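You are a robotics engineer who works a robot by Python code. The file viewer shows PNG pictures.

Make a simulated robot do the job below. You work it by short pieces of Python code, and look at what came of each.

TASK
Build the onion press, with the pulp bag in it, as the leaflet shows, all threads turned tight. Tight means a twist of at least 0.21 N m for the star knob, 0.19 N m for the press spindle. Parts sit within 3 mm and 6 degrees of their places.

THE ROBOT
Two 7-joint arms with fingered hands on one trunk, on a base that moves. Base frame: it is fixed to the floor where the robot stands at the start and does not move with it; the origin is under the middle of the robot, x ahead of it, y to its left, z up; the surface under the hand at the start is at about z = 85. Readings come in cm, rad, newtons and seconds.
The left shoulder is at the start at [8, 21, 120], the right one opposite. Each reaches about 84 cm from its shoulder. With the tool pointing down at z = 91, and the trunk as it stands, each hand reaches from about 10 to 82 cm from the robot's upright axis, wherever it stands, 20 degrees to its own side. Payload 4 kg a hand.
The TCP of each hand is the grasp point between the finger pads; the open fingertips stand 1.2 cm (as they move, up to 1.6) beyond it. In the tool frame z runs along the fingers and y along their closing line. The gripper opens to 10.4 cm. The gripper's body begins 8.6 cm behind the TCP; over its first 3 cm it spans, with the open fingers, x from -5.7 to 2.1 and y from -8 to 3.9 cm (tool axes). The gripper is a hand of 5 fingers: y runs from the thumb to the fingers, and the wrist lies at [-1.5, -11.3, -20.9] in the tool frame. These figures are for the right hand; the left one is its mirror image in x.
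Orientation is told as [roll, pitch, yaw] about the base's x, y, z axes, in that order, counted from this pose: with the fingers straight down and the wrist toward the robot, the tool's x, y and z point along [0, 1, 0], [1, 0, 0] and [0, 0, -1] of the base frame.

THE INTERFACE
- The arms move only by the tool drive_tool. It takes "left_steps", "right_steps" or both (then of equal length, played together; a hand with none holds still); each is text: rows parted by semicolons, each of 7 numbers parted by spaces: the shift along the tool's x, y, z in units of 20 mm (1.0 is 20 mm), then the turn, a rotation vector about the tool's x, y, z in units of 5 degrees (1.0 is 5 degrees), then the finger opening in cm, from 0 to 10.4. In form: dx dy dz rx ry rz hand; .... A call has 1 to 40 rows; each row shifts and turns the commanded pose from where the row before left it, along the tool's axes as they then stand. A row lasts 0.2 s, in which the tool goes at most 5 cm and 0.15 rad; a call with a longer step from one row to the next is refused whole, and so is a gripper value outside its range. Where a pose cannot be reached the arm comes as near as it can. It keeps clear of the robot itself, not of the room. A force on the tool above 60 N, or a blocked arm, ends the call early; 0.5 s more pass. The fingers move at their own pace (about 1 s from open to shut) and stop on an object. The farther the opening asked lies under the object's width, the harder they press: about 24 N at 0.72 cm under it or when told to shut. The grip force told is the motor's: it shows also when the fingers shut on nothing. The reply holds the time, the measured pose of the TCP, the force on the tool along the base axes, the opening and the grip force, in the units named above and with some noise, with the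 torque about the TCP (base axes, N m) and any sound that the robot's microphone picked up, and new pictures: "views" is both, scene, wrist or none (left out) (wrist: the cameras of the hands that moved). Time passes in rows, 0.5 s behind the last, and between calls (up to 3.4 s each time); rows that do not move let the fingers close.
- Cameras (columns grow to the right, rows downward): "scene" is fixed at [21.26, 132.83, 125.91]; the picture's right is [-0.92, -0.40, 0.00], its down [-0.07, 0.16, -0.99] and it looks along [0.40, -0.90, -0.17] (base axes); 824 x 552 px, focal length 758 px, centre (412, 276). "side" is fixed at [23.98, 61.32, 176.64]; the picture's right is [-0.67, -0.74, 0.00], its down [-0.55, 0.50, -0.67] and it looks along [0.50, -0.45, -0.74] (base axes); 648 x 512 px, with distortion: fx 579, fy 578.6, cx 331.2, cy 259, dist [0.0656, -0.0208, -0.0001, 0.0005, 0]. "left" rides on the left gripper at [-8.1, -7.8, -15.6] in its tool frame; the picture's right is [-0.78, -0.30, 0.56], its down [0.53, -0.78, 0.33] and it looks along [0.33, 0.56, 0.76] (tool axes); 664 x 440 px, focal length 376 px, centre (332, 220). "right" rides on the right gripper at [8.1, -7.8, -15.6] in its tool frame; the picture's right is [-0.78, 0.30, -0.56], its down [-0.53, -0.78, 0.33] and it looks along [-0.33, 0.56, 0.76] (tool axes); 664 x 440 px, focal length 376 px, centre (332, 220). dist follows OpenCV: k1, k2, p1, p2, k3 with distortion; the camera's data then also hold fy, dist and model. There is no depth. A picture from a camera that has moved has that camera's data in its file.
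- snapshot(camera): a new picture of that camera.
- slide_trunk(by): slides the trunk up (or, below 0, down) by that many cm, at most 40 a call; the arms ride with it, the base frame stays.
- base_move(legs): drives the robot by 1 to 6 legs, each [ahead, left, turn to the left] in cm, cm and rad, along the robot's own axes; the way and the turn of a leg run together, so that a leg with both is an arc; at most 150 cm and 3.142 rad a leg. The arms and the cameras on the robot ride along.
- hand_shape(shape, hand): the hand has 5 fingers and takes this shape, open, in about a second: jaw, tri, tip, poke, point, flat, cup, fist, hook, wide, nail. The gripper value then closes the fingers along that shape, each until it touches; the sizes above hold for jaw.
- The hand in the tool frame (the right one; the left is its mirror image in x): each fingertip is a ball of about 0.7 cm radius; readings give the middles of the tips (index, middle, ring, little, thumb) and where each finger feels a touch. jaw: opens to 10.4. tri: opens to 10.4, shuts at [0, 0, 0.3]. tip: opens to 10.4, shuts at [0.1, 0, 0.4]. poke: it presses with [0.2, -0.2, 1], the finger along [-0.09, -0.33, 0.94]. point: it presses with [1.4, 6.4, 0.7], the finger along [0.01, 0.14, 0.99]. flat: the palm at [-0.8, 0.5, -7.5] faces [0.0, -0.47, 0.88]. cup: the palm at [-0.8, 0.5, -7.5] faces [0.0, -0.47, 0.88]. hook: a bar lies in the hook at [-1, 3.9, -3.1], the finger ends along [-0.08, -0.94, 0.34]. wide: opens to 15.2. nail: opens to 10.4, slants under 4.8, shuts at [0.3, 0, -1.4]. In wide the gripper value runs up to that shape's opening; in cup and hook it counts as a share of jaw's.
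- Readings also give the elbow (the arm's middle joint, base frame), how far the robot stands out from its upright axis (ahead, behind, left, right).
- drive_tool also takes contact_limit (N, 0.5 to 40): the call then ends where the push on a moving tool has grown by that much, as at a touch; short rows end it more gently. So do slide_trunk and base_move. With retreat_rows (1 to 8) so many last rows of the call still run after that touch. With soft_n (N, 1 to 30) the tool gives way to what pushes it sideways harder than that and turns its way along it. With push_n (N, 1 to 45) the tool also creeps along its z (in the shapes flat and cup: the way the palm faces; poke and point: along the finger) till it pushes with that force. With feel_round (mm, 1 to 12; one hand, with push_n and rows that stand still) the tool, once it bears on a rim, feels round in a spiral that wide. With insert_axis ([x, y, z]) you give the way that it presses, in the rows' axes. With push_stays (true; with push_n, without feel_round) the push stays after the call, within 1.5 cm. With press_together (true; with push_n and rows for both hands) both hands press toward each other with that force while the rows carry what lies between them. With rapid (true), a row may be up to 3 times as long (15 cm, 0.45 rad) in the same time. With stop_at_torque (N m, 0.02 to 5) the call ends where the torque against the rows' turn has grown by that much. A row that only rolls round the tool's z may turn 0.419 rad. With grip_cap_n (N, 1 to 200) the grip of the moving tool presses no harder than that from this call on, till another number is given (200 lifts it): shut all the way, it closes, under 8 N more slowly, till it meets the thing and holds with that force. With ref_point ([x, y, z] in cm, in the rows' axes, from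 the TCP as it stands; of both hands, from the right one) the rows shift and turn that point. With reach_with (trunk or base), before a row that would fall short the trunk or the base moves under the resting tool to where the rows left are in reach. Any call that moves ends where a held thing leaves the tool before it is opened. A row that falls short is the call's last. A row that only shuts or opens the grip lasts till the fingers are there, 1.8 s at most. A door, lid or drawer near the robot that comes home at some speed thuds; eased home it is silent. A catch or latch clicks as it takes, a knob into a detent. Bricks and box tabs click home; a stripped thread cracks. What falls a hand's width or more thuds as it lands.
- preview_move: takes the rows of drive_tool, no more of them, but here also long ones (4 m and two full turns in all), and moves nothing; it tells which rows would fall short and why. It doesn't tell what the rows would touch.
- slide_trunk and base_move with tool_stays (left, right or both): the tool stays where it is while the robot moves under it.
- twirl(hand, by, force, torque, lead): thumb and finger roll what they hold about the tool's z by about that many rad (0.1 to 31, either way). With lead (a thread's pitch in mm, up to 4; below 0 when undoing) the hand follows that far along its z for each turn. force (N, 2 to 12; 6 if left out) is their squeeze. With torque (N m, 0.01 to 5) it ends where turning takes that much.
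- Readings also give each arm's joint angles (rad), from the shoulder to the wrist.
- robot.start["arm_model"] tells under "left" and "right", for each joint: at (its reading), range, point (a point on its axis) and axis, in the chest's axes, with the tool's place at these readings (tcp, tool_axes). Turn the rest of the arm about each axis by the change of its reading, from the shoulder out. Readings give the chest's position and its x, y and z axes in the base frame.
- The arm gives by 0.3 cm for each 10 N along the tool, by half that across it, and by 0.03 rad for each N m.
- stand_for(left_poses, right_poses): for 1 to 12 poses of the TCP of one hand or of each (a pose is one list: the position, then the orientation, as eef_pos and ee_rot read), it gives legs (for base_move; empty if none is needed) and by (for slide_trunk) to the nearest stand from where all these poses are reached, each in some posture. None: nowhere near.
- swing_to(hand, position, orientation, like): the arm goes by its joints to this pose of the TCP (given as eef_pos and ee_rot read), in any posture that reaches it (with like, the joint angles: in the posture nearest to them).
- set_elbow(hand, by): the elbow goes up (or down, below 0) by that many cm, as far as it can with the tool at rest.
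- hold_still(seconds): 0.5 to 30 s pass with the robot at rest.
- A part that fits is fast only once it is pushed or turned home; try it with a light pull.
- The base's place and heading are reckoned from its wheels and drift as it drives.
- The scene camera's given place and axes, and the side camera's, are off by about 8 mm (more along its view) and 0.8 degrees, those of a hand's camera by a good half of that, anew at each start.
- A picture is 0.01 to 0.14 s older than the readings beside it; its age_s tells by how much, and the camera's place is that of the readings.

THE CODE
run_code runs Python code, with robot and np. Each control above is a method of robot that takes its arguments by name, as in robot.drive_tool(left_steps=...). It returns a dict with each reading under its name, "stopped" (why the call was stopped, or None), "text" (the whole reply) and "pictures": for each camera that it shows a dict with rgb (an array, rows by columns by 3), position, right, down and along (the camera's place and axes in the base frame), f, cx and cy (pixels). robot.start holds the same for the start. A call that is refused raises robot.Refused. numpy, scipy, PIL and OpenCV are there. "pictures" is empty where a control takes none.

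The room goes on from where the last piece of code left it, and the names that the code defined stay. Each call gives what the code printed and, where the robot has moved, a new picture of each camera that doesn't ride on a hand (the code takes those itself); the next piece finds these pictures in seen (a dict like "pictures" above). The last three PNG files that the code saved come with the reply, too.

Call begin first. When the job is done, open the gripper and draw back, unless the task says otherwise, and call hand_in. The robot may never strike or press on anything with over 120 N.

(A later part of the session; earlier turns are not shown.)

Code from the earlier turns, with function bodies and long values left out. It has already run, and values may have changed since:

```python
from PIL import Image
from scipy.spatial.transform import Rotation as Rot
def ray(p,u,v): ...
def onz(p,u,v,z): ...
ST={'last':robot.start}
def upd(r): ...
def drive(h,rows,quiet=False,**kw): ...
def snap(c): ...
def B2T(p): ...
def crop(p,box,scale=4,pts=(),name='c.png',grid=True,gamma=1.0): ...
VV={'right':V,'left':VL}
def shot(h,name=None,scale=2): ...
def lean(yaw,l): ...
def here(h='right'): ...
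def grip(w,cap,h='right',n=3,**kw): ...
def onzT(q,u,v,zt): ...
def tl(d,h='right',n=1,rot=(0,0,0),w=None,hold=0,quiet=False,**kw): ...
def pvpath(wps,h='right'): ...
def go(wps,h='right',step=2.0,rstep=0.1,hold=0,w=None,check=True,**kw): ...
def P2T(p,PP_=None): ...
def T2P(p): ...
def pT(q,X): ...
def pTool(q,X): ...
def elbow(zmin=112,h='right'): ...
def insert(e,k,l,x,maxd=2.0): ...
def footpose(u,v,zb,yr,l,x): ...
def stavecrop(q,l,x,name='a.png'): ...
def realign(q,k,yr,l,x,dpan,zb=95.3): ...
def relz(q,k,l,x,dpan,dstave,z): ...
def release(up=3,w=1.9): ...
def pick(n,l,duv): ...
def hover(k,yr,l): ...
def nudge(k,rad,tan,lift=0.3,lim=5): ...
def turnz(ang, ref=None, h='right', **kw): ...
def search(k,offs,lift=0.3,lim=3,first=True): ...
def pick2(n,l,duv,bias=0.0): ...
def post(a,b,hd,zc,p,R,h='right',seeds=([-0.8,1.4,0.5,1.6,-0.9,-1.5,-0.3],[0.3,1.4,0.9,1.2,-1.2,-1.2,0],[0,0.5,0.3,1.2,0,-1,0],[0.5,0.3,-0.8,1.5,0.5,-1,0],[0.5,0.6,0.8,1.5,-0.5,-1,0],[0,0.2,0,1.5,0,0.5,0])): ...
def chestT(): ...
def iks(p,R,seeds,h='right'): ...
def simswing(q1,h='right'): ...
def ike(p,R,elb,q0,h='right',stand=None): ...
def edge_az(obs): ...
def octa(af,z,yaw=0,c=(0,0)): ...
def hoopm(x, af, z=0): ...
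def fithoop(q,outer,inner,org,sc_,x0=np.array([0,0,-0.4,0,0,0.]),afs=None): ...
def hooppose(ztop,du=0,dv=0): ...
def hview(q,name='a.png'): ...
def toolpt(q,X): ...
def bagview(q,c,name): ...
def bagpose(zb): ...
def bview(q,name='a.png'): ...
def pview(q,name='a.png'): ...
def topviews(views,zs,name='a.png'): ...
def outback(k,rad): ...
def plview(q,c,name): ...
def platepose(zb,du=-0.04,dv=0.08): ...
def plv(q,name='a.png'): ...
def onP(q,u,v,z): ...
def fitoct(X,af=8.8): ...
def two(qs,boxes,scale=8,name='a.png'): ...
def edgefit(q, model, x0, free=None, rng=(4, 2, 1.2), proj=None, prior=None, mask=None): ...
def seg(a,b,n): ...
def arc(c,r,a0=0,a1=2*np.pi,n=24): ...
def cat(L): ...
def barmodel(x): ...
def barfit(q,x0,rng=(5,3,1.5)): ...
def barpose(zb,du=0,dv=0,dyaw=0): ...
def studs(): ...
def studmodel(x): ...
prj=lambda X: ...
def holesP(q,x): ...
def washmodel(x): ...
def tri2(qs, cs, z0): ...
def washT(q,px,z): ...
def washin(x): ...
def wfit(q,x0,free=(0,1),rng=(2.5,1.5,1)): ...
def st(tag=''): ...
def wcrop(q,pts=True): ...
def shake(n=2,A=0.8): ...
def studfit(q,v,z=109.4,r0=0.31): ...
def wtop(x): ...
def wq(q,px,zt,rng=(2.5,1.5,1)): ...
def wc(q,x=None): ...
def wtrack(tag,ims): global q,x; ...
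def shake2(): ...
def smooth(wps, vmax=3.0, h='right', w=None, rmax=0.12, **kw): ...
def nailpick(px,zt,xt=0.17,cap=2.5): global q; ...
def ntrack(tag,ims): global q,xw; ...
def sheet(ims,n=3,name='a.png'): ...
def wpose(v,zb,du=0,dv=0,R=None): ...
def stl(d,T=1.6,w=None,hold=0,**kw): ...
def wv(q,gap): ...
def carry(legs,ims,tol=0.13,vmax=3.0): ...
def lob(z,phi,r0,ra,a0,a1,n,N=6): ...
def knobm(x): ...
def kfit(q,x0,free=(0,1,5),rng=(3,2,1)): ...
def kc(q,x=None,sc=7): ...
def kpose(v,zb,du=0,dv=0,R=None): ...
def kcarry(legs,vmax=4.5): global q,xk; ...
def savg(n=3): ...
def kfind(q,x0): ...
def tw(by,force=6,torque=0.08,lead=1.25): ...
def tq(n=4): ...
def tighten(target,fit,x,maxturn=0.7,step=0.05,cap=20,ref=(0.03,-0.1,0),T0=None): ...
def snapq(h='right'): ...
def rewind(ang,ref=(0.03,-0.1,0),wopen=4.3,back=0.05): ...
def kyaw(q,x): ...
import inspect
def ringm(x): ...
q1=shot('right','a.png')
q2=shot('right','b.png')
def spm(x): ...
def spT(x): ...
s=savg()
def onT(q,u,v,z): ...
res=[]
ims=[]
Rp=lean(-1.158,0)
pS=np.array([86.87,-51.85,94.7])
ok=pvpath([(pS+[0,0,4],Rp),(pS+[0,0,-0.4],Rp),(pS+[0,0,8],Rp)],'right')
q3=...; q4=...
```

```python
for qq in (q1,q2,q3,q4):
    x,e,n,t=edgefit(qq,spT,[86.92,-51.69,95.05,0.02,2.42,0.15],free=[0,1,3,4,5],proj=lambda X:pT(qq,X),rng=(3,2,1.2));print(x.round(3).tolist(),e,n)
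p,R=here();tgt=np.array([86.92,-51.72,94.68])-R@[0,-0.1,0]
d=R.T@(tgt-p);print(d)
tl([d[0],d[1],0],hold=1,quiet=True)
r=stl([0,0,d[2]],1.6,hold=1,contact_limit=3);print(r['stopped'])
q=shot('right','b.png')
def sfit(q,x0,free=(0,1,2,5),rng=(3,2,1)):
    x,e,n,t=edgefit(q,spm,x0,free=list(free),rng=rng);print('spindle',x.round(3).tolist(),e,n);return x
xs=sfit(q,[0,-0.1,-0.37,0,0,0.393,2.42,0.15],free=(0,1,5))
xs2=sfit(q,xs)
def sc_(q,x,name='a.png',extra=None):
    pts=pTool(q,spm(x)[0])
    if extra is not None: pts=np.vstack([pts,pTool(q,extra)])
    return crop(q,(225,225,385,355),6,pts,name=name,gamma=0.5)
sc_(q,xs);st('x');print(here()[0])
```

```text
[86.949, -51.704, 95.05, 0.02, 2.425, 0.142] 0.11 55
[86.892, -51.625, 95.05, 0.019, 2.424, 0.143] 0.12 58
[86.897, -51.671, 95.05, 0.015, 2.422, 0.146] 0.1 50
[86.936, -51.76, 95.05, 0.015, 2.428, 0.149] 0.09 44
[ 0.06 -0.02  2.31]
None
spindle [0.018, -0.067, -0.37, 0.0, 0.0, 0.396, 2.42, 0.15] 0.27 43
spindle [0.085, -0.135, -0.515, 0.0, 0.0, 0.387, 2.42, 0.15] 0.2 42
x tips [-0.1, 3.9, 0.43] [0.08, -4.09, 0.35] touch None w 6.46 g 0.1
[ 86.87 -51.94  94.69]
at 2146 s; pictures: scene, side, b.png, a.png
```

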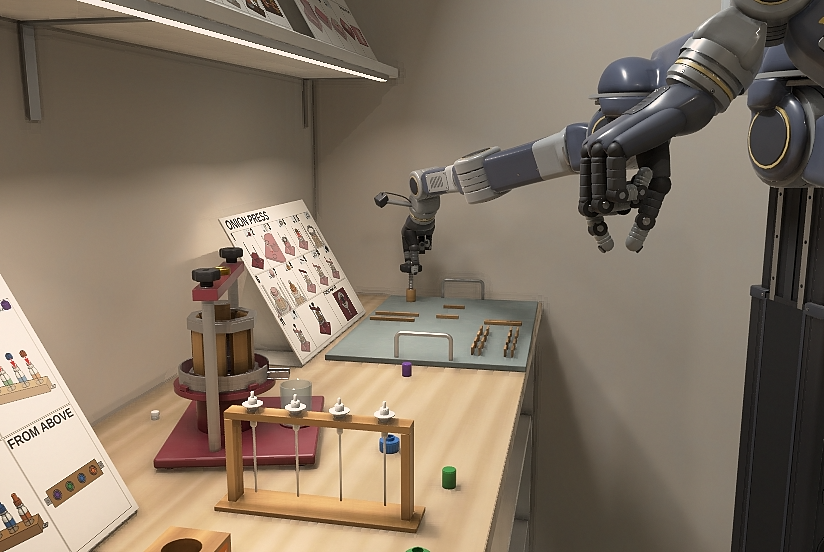

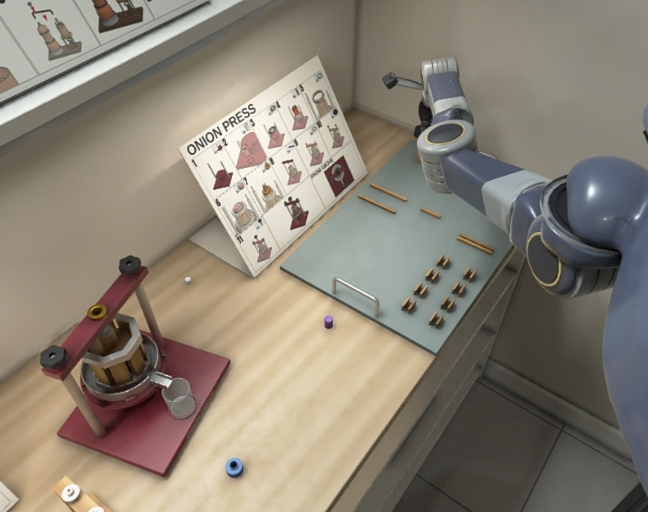

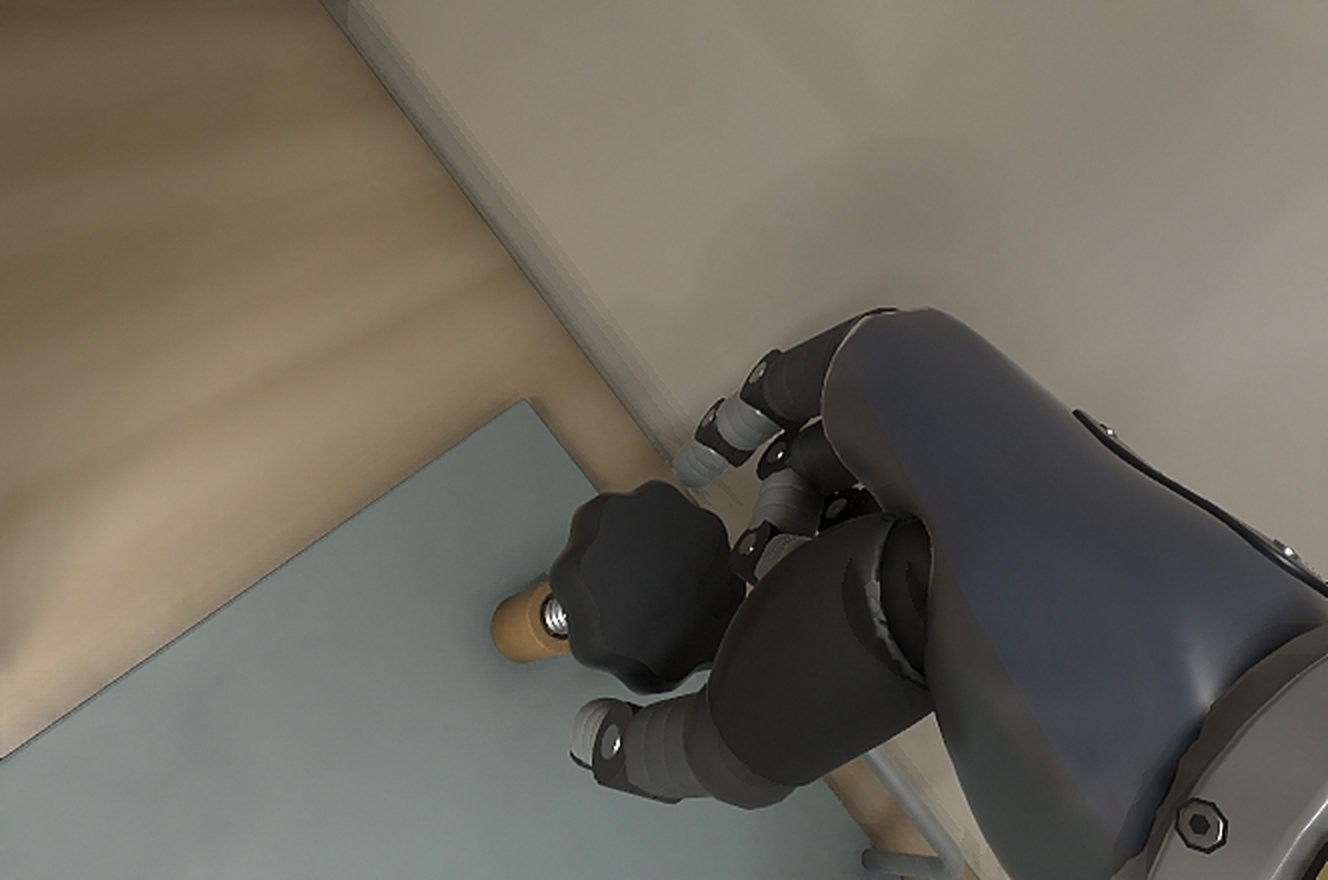

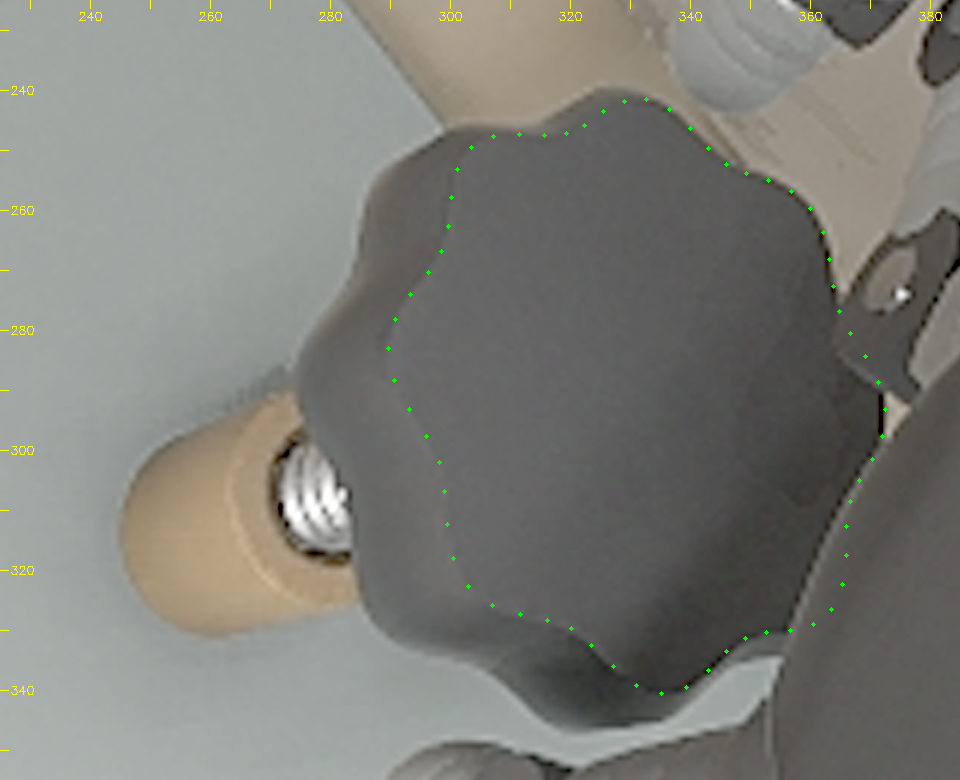

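```python
T0,F0=tq(6);print('empty',T0,F0)
drive('right',[[0,0,0,0,0,0,w] for w in (6.0,5.5,5.2)],quiet=True)
grip(0,4,n=3,quiet=True);st('4N');grip(0,14,n=3,quiet=True);st('14N')
T,F=tq(4);print(T-T0,F-F0)
q=shot('right');xs=sfit(q,xs2)
r=stl([0,0,-1.2],1.4,hold=1,contact_limit=5);print(r['stopped'])
T,F=tq(6);print(T-T0,F-F0)
q=shot('right');xs=sfit(q,xs);sc_(q,xs);st('up')
s=savg();crop(s,(385,240,440,310),12,name='b.png',gamma=0.8)
```

```text
empty [ 0.    0.   -0.01] [ 0.13  0.11 -0.08]
4N tips [-0.05, 2.89, 0.34] [0.0, -3.27, 0.41] touch ([0.03, 2.41, 0.42], [0.02, -2.59, 0.27]) w 4.6 g 3.8
14N tips [-0.05, 2.89, 0.34] [0.03, -2.97, 0.27] touch ([-0.01, 2.52, 0.41], [-0.03, -2.47, 0.32]) w 4.28 g 14.4
[0.   0.01 0.  ] [-0.1  -0.07  0.12]
spindle [0.106, -0.0, -0.495, 0.0, 0.0, 0.371, 2.42, 0.15] 0.23 46
None
[ 0.01 -0.01  0.  ] [-0.15 -0.01  1.1 ]
spindle [0.157, 0.001, -0.451, 0.0, 0.0, 0.398, 2.42, 0.15] 0.19 44
up tips [0.06, 2.78, 0.45] [0.09, -3.16, 0.19] touch ([0.01, 2.35, 0.38], [0.14, -2.63, 0.32]) w 4.29 g 13.7
at 2161 s; pictures: scene, side, a.png, b.png
```

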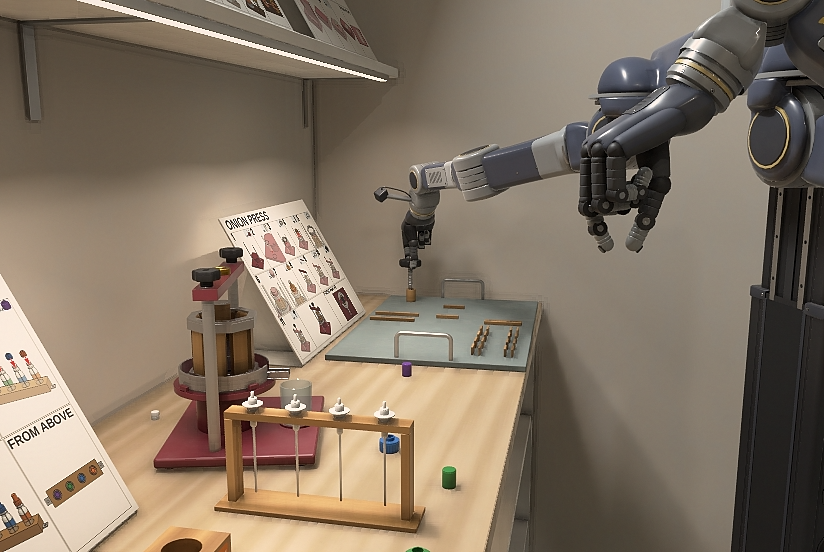

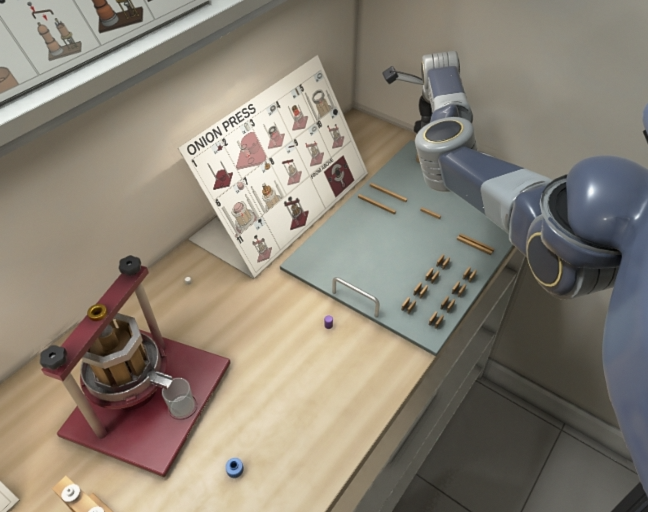

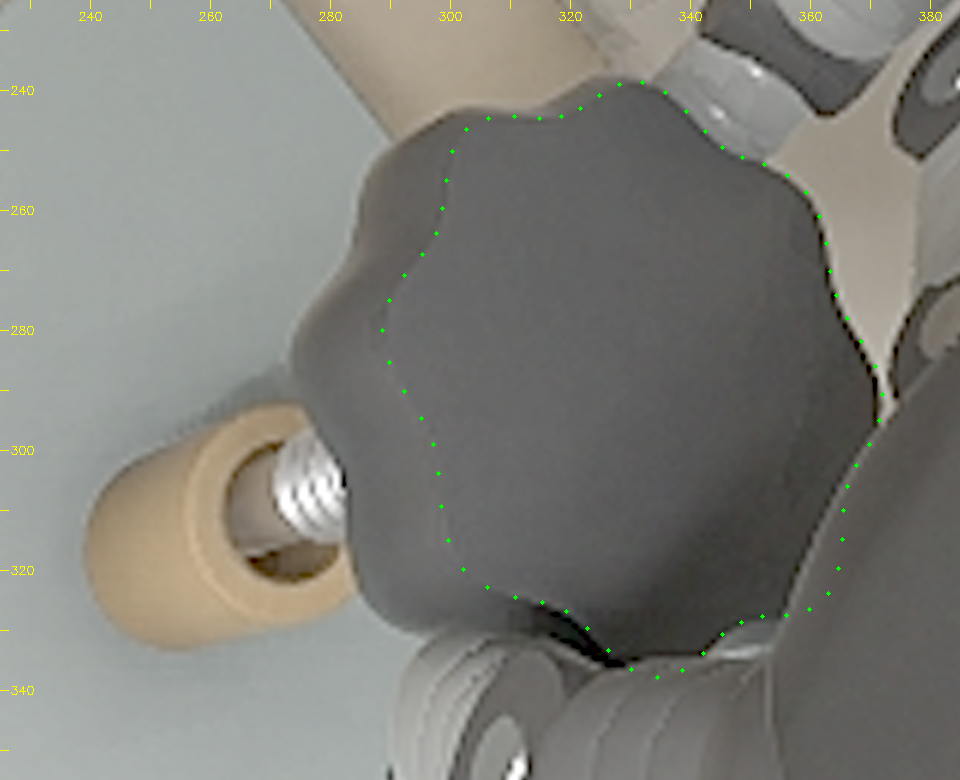

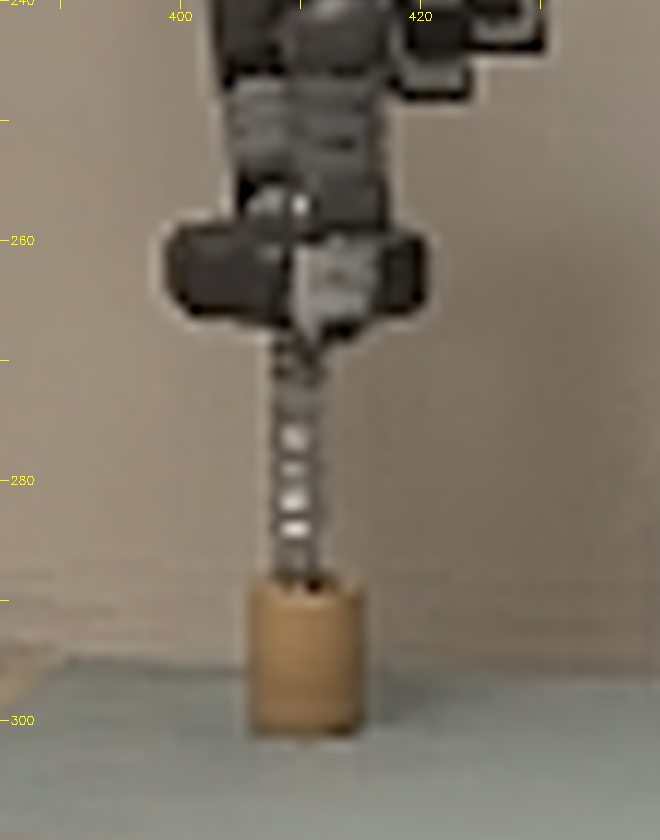

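```python
r=stl([-0.08,0,-4.5],3.0,hold=2,contact_limit=4);print(r['stopped'])
T,F=tq(4);print(T-T0,F-F0)
q=shot('right');xs=sfit(q,xs);sc_(q,xs);st('up')
s=savg();crop(s,(385,225,440,310),10,name='b.png',gamma=0.8)
for i in range(3):
    upd(robot.hold_still(seconds=2));q=shot('right');xs=sfit(q,xs)
```

```text
None
[-0.01  0.    0.02] [-0.01 -0.26  0.82]
spindle [0.09, 0.01, -0.468, 0.0, 0.0, 0.379, 2.42, 0.15] 0.2 43
up tips [-0.05, 2.77, 0.3] [-0.05, -2.99, 0.3] touch ([0.03, 2.52, 0.45], [-0.01, -2.52, 0.33]) w 4.26 g 14.0
spindle [0.085, 0.012, -0.463, 0.0, 0.0, 0.376, 2.42, 0.15] 0.19 44
spindle [0.085, 0.01, -0.468, 0.0, 0.0, 0.379, 2.42, 0.15] 0.2 44
spindle [0.084, 0.011, -0.466, 0.0, 0.0, 0.376, 2.42, 0.15] 0.19 44
at 2175 s; pictures: scene, side, a.png, b.png
```

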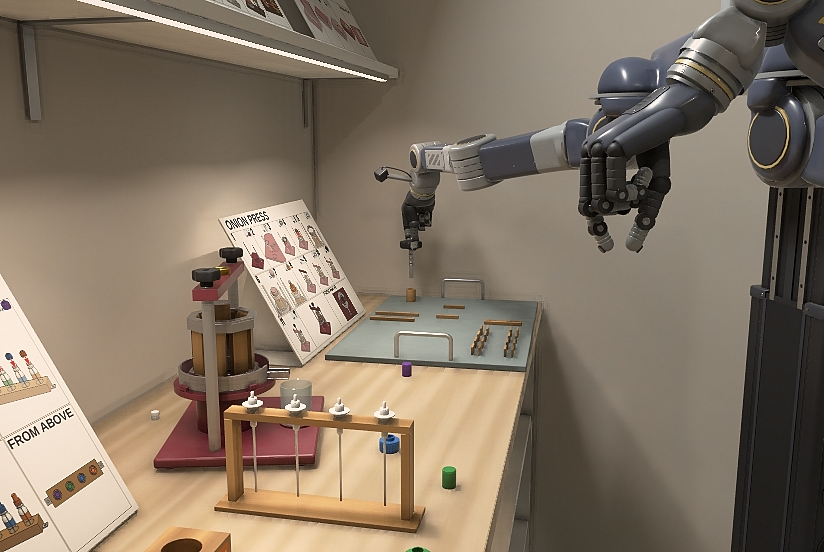

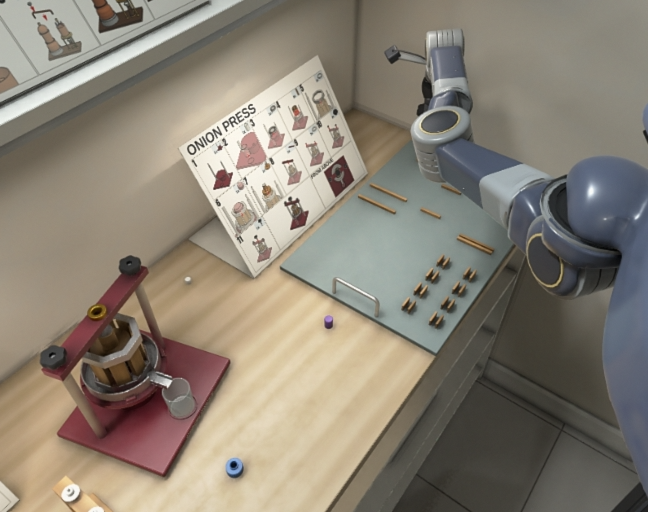

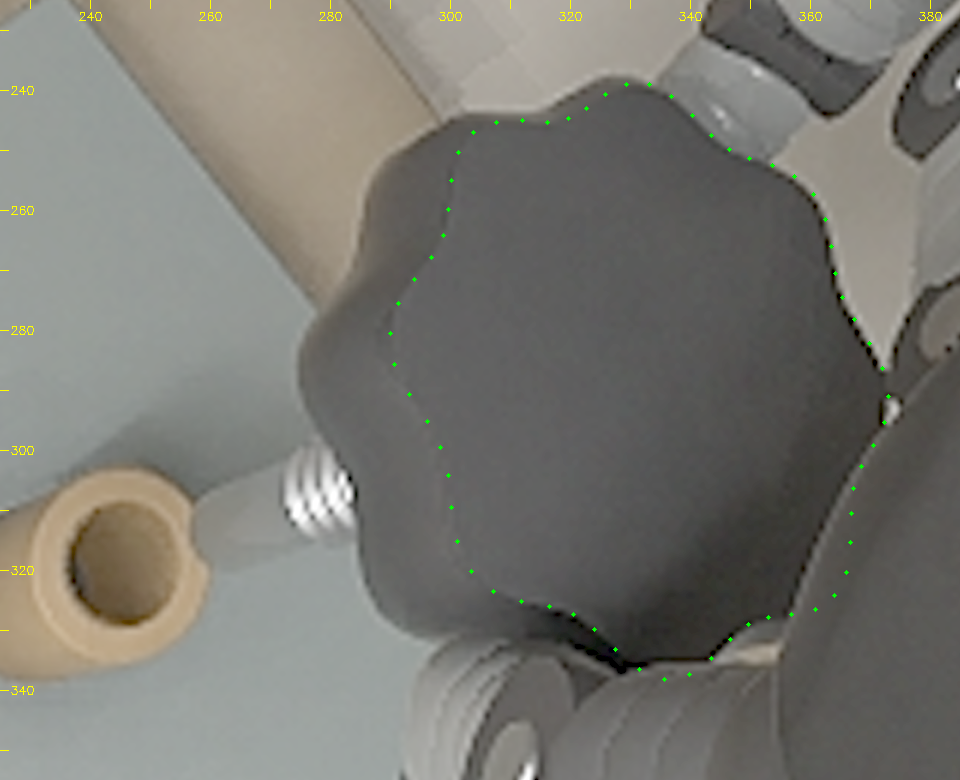

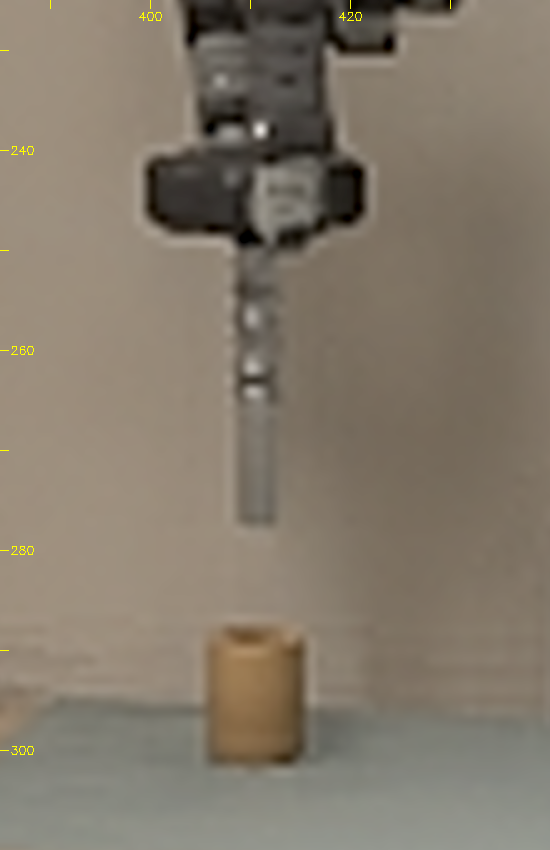

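```python
Ri=lean(0.28,0)
legs=[[(np.array([85,-48,104.]),None),(np.array([80,-36,104.5]),lean(-0.7,0))],
      [(np.array([78,-13,105.5]),lean(-0.3,0))],
      [(np.array([79,9,108.]),lean(0.05,0))],
      [(np.array([80,20,112.]),None),(P2T([-9,-3,118.0]),Ri)]]
pvpath([l[-1] for l in legs]+[(P2T([0,-3,118]),Ri),(P2T([0,0,118]),Ri),(P2T([0,0,113]),Ri)],'right')
def scarry(legs,vmax=4.5):
    global xs,q
    for lg in legs:
        r=smooth(lg,vmax=vmax,rmax=0.2);q=shot('right');st('leg');xs=sfit(q,xs)
        if r['stopped'] or ST['last'].get('right_touch') is None: print('LOST',r['stopped']);return False
    return True
scarry(legs[:3]);sc_(q,xs);elbow(105)
```

```text
every row is in reach
leg tips [-0.05, 2.77, 0.3] [-0.05, -2.99, 0.3] touch ([0.03, 2.44, 0.42], [0.1, -2.43, 0.26]) w 4.26 g 13.6
spindle [0.085, 0.012, -0.495, 0.0, 0.0, 0.378, 2.42, 0.15] 0.18 48
leg tips [-0.05, 2.77, 0.3] [-0.05, -2.99, 0.3] touch ([-0.08, 2.4, 0.42], [0.04, -2.57, 0.29]) w 4.26 g 13.7
spindle [0.206, -0.09, -0.713, 0.0, 0.0, 0.376, 2.42, 0.15] 0.32 44
leg tips [-0.05, 2.77, 0.3] [-0.05, -2.99, 0.3] touch ([-0.08, 2.42, 0.32], [0.05, -2.54, 0.28]) w 4.27 g 13.6
spindle [0.312, -0.218, -0.794, 0.0, 0.0, 0.334, 2.42, 0.15] 0.26 22
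joints [-0.869, 1.541, 1.377, 2.005, -1.169, -1.3, -0.805] elbow [ 47.27  27.8  123.74]
at 2197 s; pictures: scene, side, a.png
```

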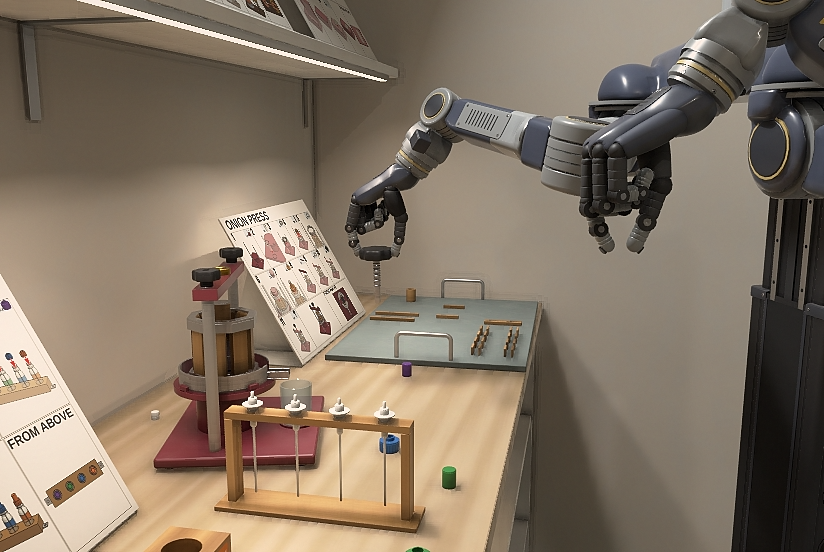

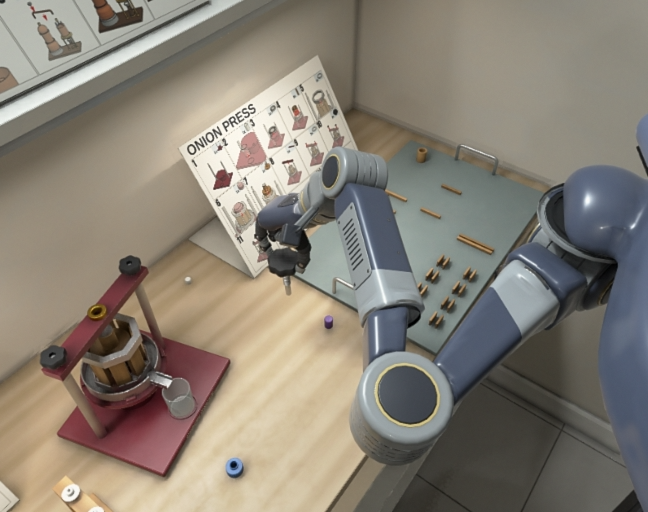

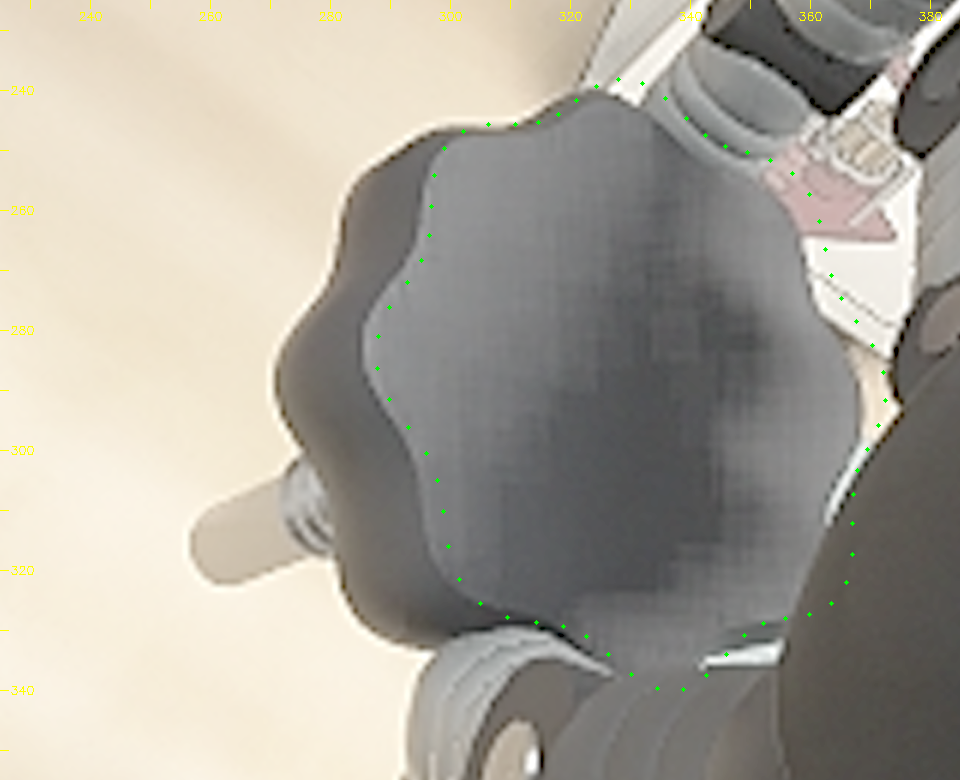

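```python
def sfind(q,x0):
    best=None
    for dz in (0,0.2,0.4,0.6):
        x=np.array([0.085,0.01,-0.47+dz,0,0,x0[5],2.42,0.15])
        x,e,n,t=edgefit(q,spm,x,free=[0,1,2,5],rng=(3,2,1));sc=n/(0.15+e)
        if best is None or sc>best[0]: best=(sc,x,e,n)
    print('spindle',best[1].round(3).tolist(),best[2:]);return best[1]
for qq in VV['right'][-4:]:
    xs=sfind(qq,[0,0,0,0,0,0.378])
x5,e,n,t=edgefit(q,spm,xs,free=[0,1,2,3,4,5],rng=(2,1));print(x5.round(3).tolist(),e,n)
sc_(q,xs)
s=savg();crop(s,(345,230,410,300),12,name='b.png',gamma=0.7)
```

```text
spindle [0.083, 0.014, -0.46, 0.0, 0.0, 0.376, 2.42, 0.15] (np.float64(0.17), 45)
spindle [0.085, 0.014, -0.493, 0.0, 0.0, 0.377, 2.42, 0.15] (np.float64(0.17), 48)
spindle [0.116, -0.035, -0.532, 0.0, 0.0, 0.385, 2.42, 0.15] (np.float64(0.22), 47)
spindle [0.215, -0.096, -0.302, 0.0, 0.0, 0.383, 2.42, 0.15] (np.float64(0.21), 47)
[0.186, -0.079, -0.259, 0.012, -0.018, 0.385, 2.42, 0.15] 0.17 49
at 2197 s; pictures: a.png, b.png
```

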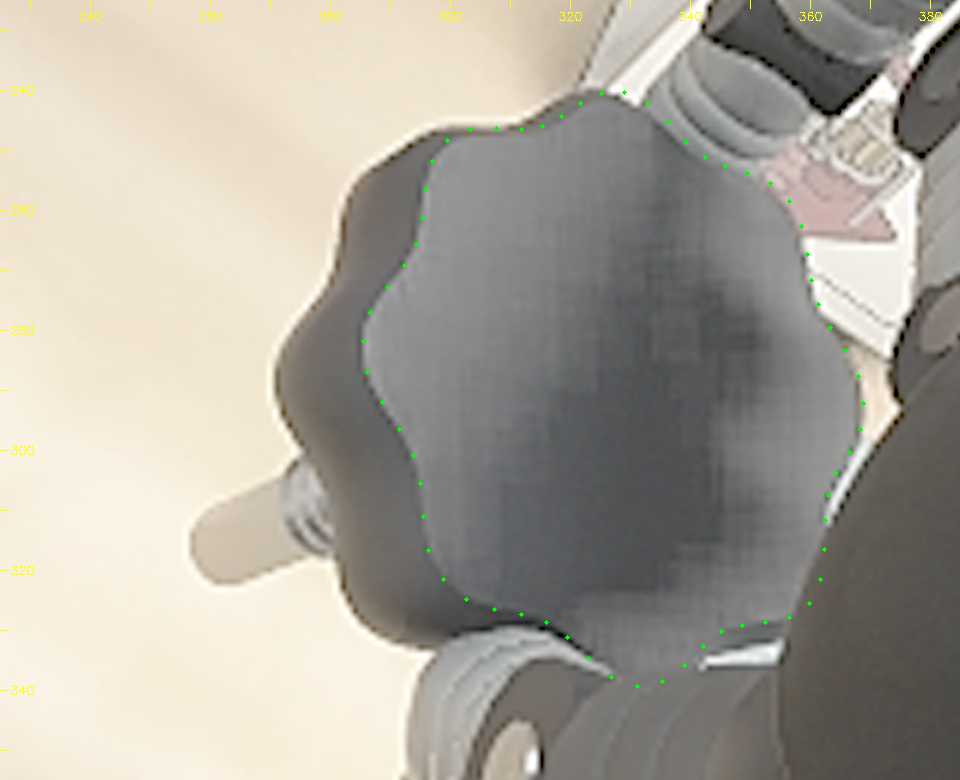

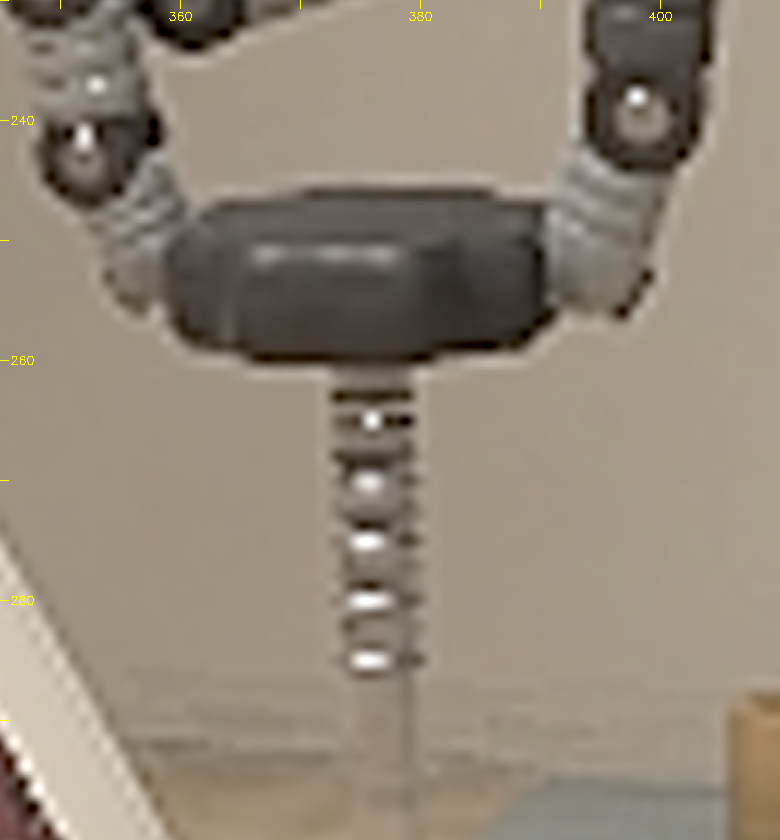

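```python
def sfit(q,x0,free=(0,1,2,5),rng=(3,2,1),quiet=False):
    best=None
    for dz in (0,0.2,-0.2,0.4):
        x=np.array(x0,float);x[2]+=dz
        x,e,n,t=edgefit(q,spm,x,free=list(free),rng=rng);sc=n/(0.15+e)
        if best is None or sc>best[0]*1.05: best=(sc,x,e,n)
        if 2 not in free: break
    if not quiet: print('spindle',best[1][[0,1,2,5]].round(3).tolist(),best[2],best[3])
    return best[1]
grip(0,18,n=3,quiet=True);q=shot('right');xs=sfit(q,xs);st('18N')
z0=xs[2];p0=here()[0];print(p0)
for lg in [[(np.array([80,17,110.]),lean(0.15,0))],[(P2T([-11,-5,114.0]),Ri)],[(P2T([-8,-3,118.3]),Ri)]]:
    r=smooth(lg,vmax=2.5,rmax=0.1);q=shot('right');st('leg');xs=sfit(q,xs)
    if r['stopped'] or xs[2]>z0+0.15: print('STOP');break
sc_(q,xs);elbow(105);shot('right','b.png')
```

```text
spindle [0.113, 0.032, -0.059, 0.373] 0.12 36
18N tips [0.05, 2.84, 0.35] [-0.14, -2.93, 0.32] touch ([0.05, 2.54, 0.41], [-0.16, -2.5, 0.24]) w 4.16 g 18.6
[ 79.04   8.95 108.06]
leg tips [0.06, 2.99, 0.42] [0.04, -3.05, 0.33] touch ([-0.03, 2.5, 0.44], [0.05, -2.41, 0.29]) w 4.13 g 17.8
spindle [0.23, -0.062, -0.264, 0.381] 0.15 50
leg tips [-0.05, 2.75, 0.37] [0.04, -3.05, 0.33] touch ([0.03, 2.51, 0.46], [0.0, -2.43, 0.28]) w 4.11 g 18.3
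spindle [0.172, -0.051, -0.176, 0.38] 0.26 51
leg tips [-0.05, 2.75, 0.37] [0.04, -3.05, 0.33] touch ([0.06, 2.52, 0.35], [0.04, -2.55, 0.33]) w 4.1 g 17.8
spindle [0.218, -0.064, -0.259, 0.384] 0.3 51
joints [-0.82, 1.693, 1.21, 1.269, -1.372, -1.333, -0.333] elbow [ 48.57  27.46 128.12]
at 2217 s; pictures: scene, side, a.png, b.png
```

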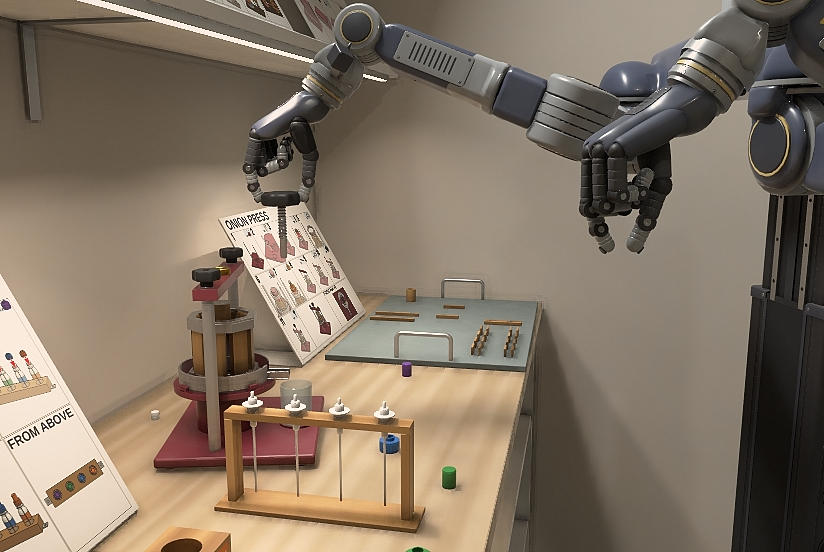

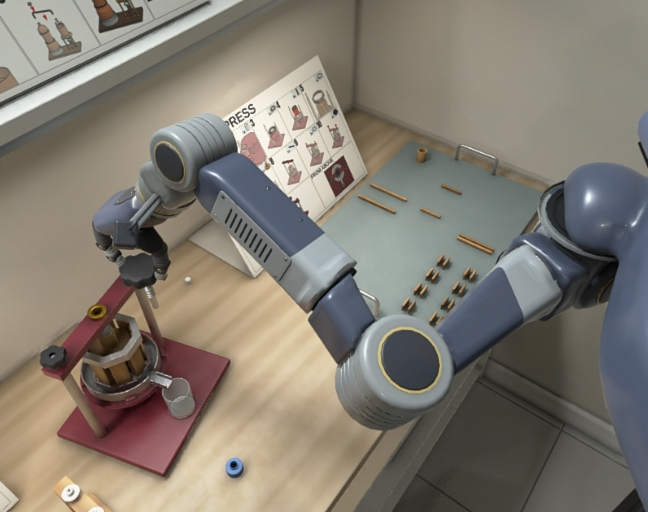

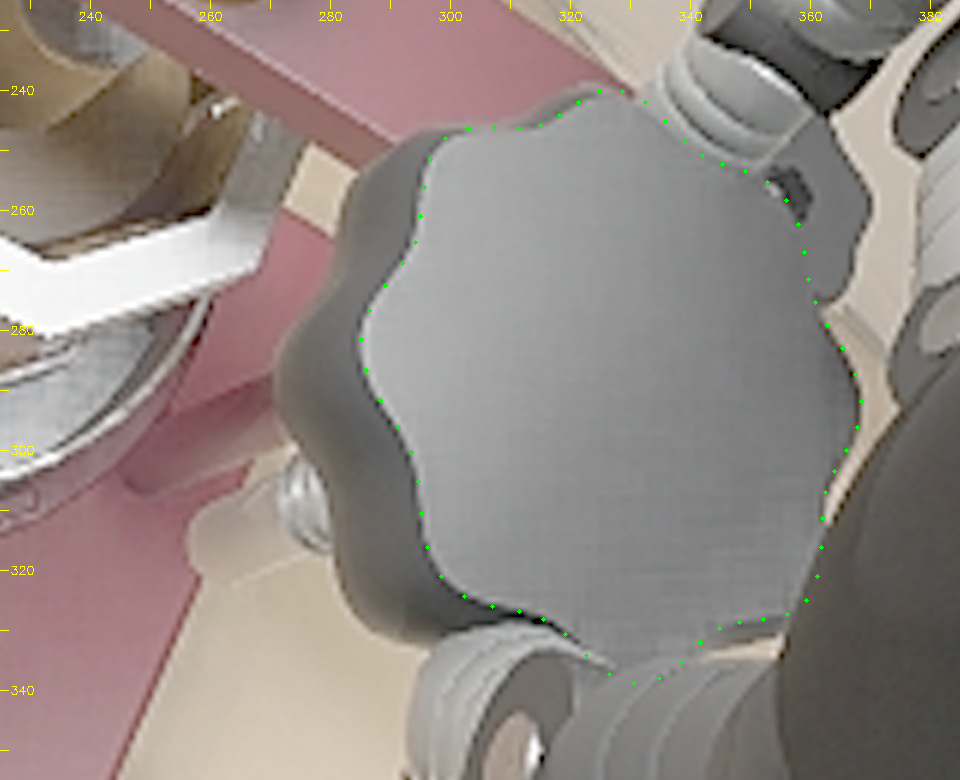

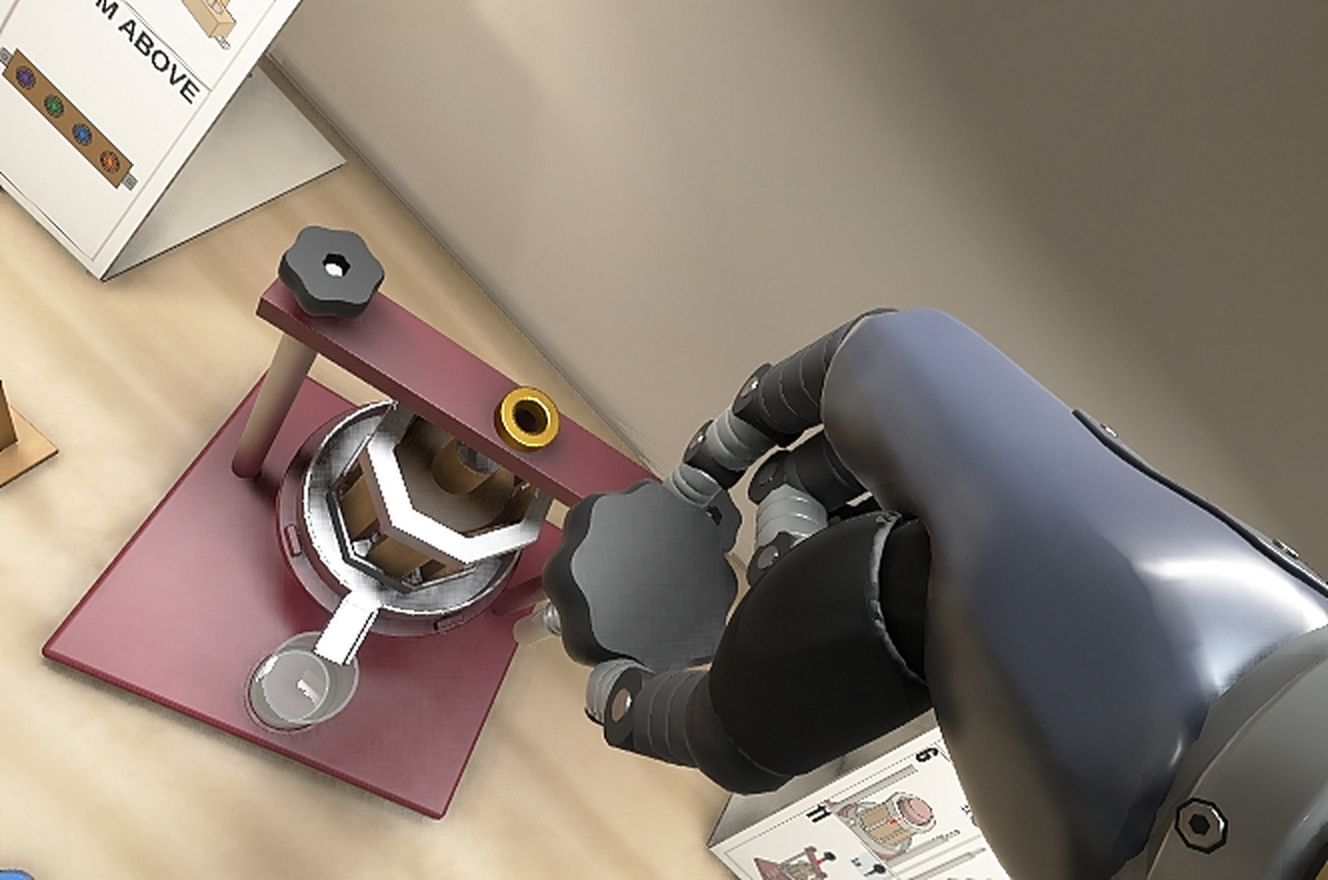

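```python
r=smooth([(P2T([-3.0,-0.3,118.2]),Ri)],vmax=2.0,rmax=0.1);print(r['stopped'])
qn=shot('right');xs=sfit(qn,xs)
xn,e,n,t=edgefit(qn,ringm,[-0.06,-0.21,108.55,1.26,0.79],free=[0,1],proj=lambda X:pT(qn,P2T(X)),rng=(4,2,1));print('nut',xn,e,n,'tcp',T2P(here()[0]))
r=stl(here()[1].T@(P2T([0.0,-0.3,118.0])-P2T([-3.0,-0.3,118.2])),2.4,hold=1,contact_limit=4);print(r['stopped'])
q=shot('right');xs=sfit(q,xs);print('tcp',T2P(here()[0]))
crop(q,(225,275,305,345),12,name='a.png',gamma=0.8)
s=savg(4);crop(s,(190,185,260,290),9,name='b.png',gamma=0.7)
sd=snap('side');crop(sd,(50,240,140,340),9,name='c.png',gamma=0.8)
```

```text
None
spindle [0.237, -0.113, -0.281, 0.392] 0.27 49
nut [  0.    -0.13 108.55   1.26   0.79] 0.08 25 tcp [ -3.02  -0.24 118.26]
None
spindle [0.188, -0.044, -0.206, 0.38] 0.18 53
tcp [  0.03  -0.27 117.97]
at 2225 s; pictures: scene, side, a.png, b.png, c.png
```

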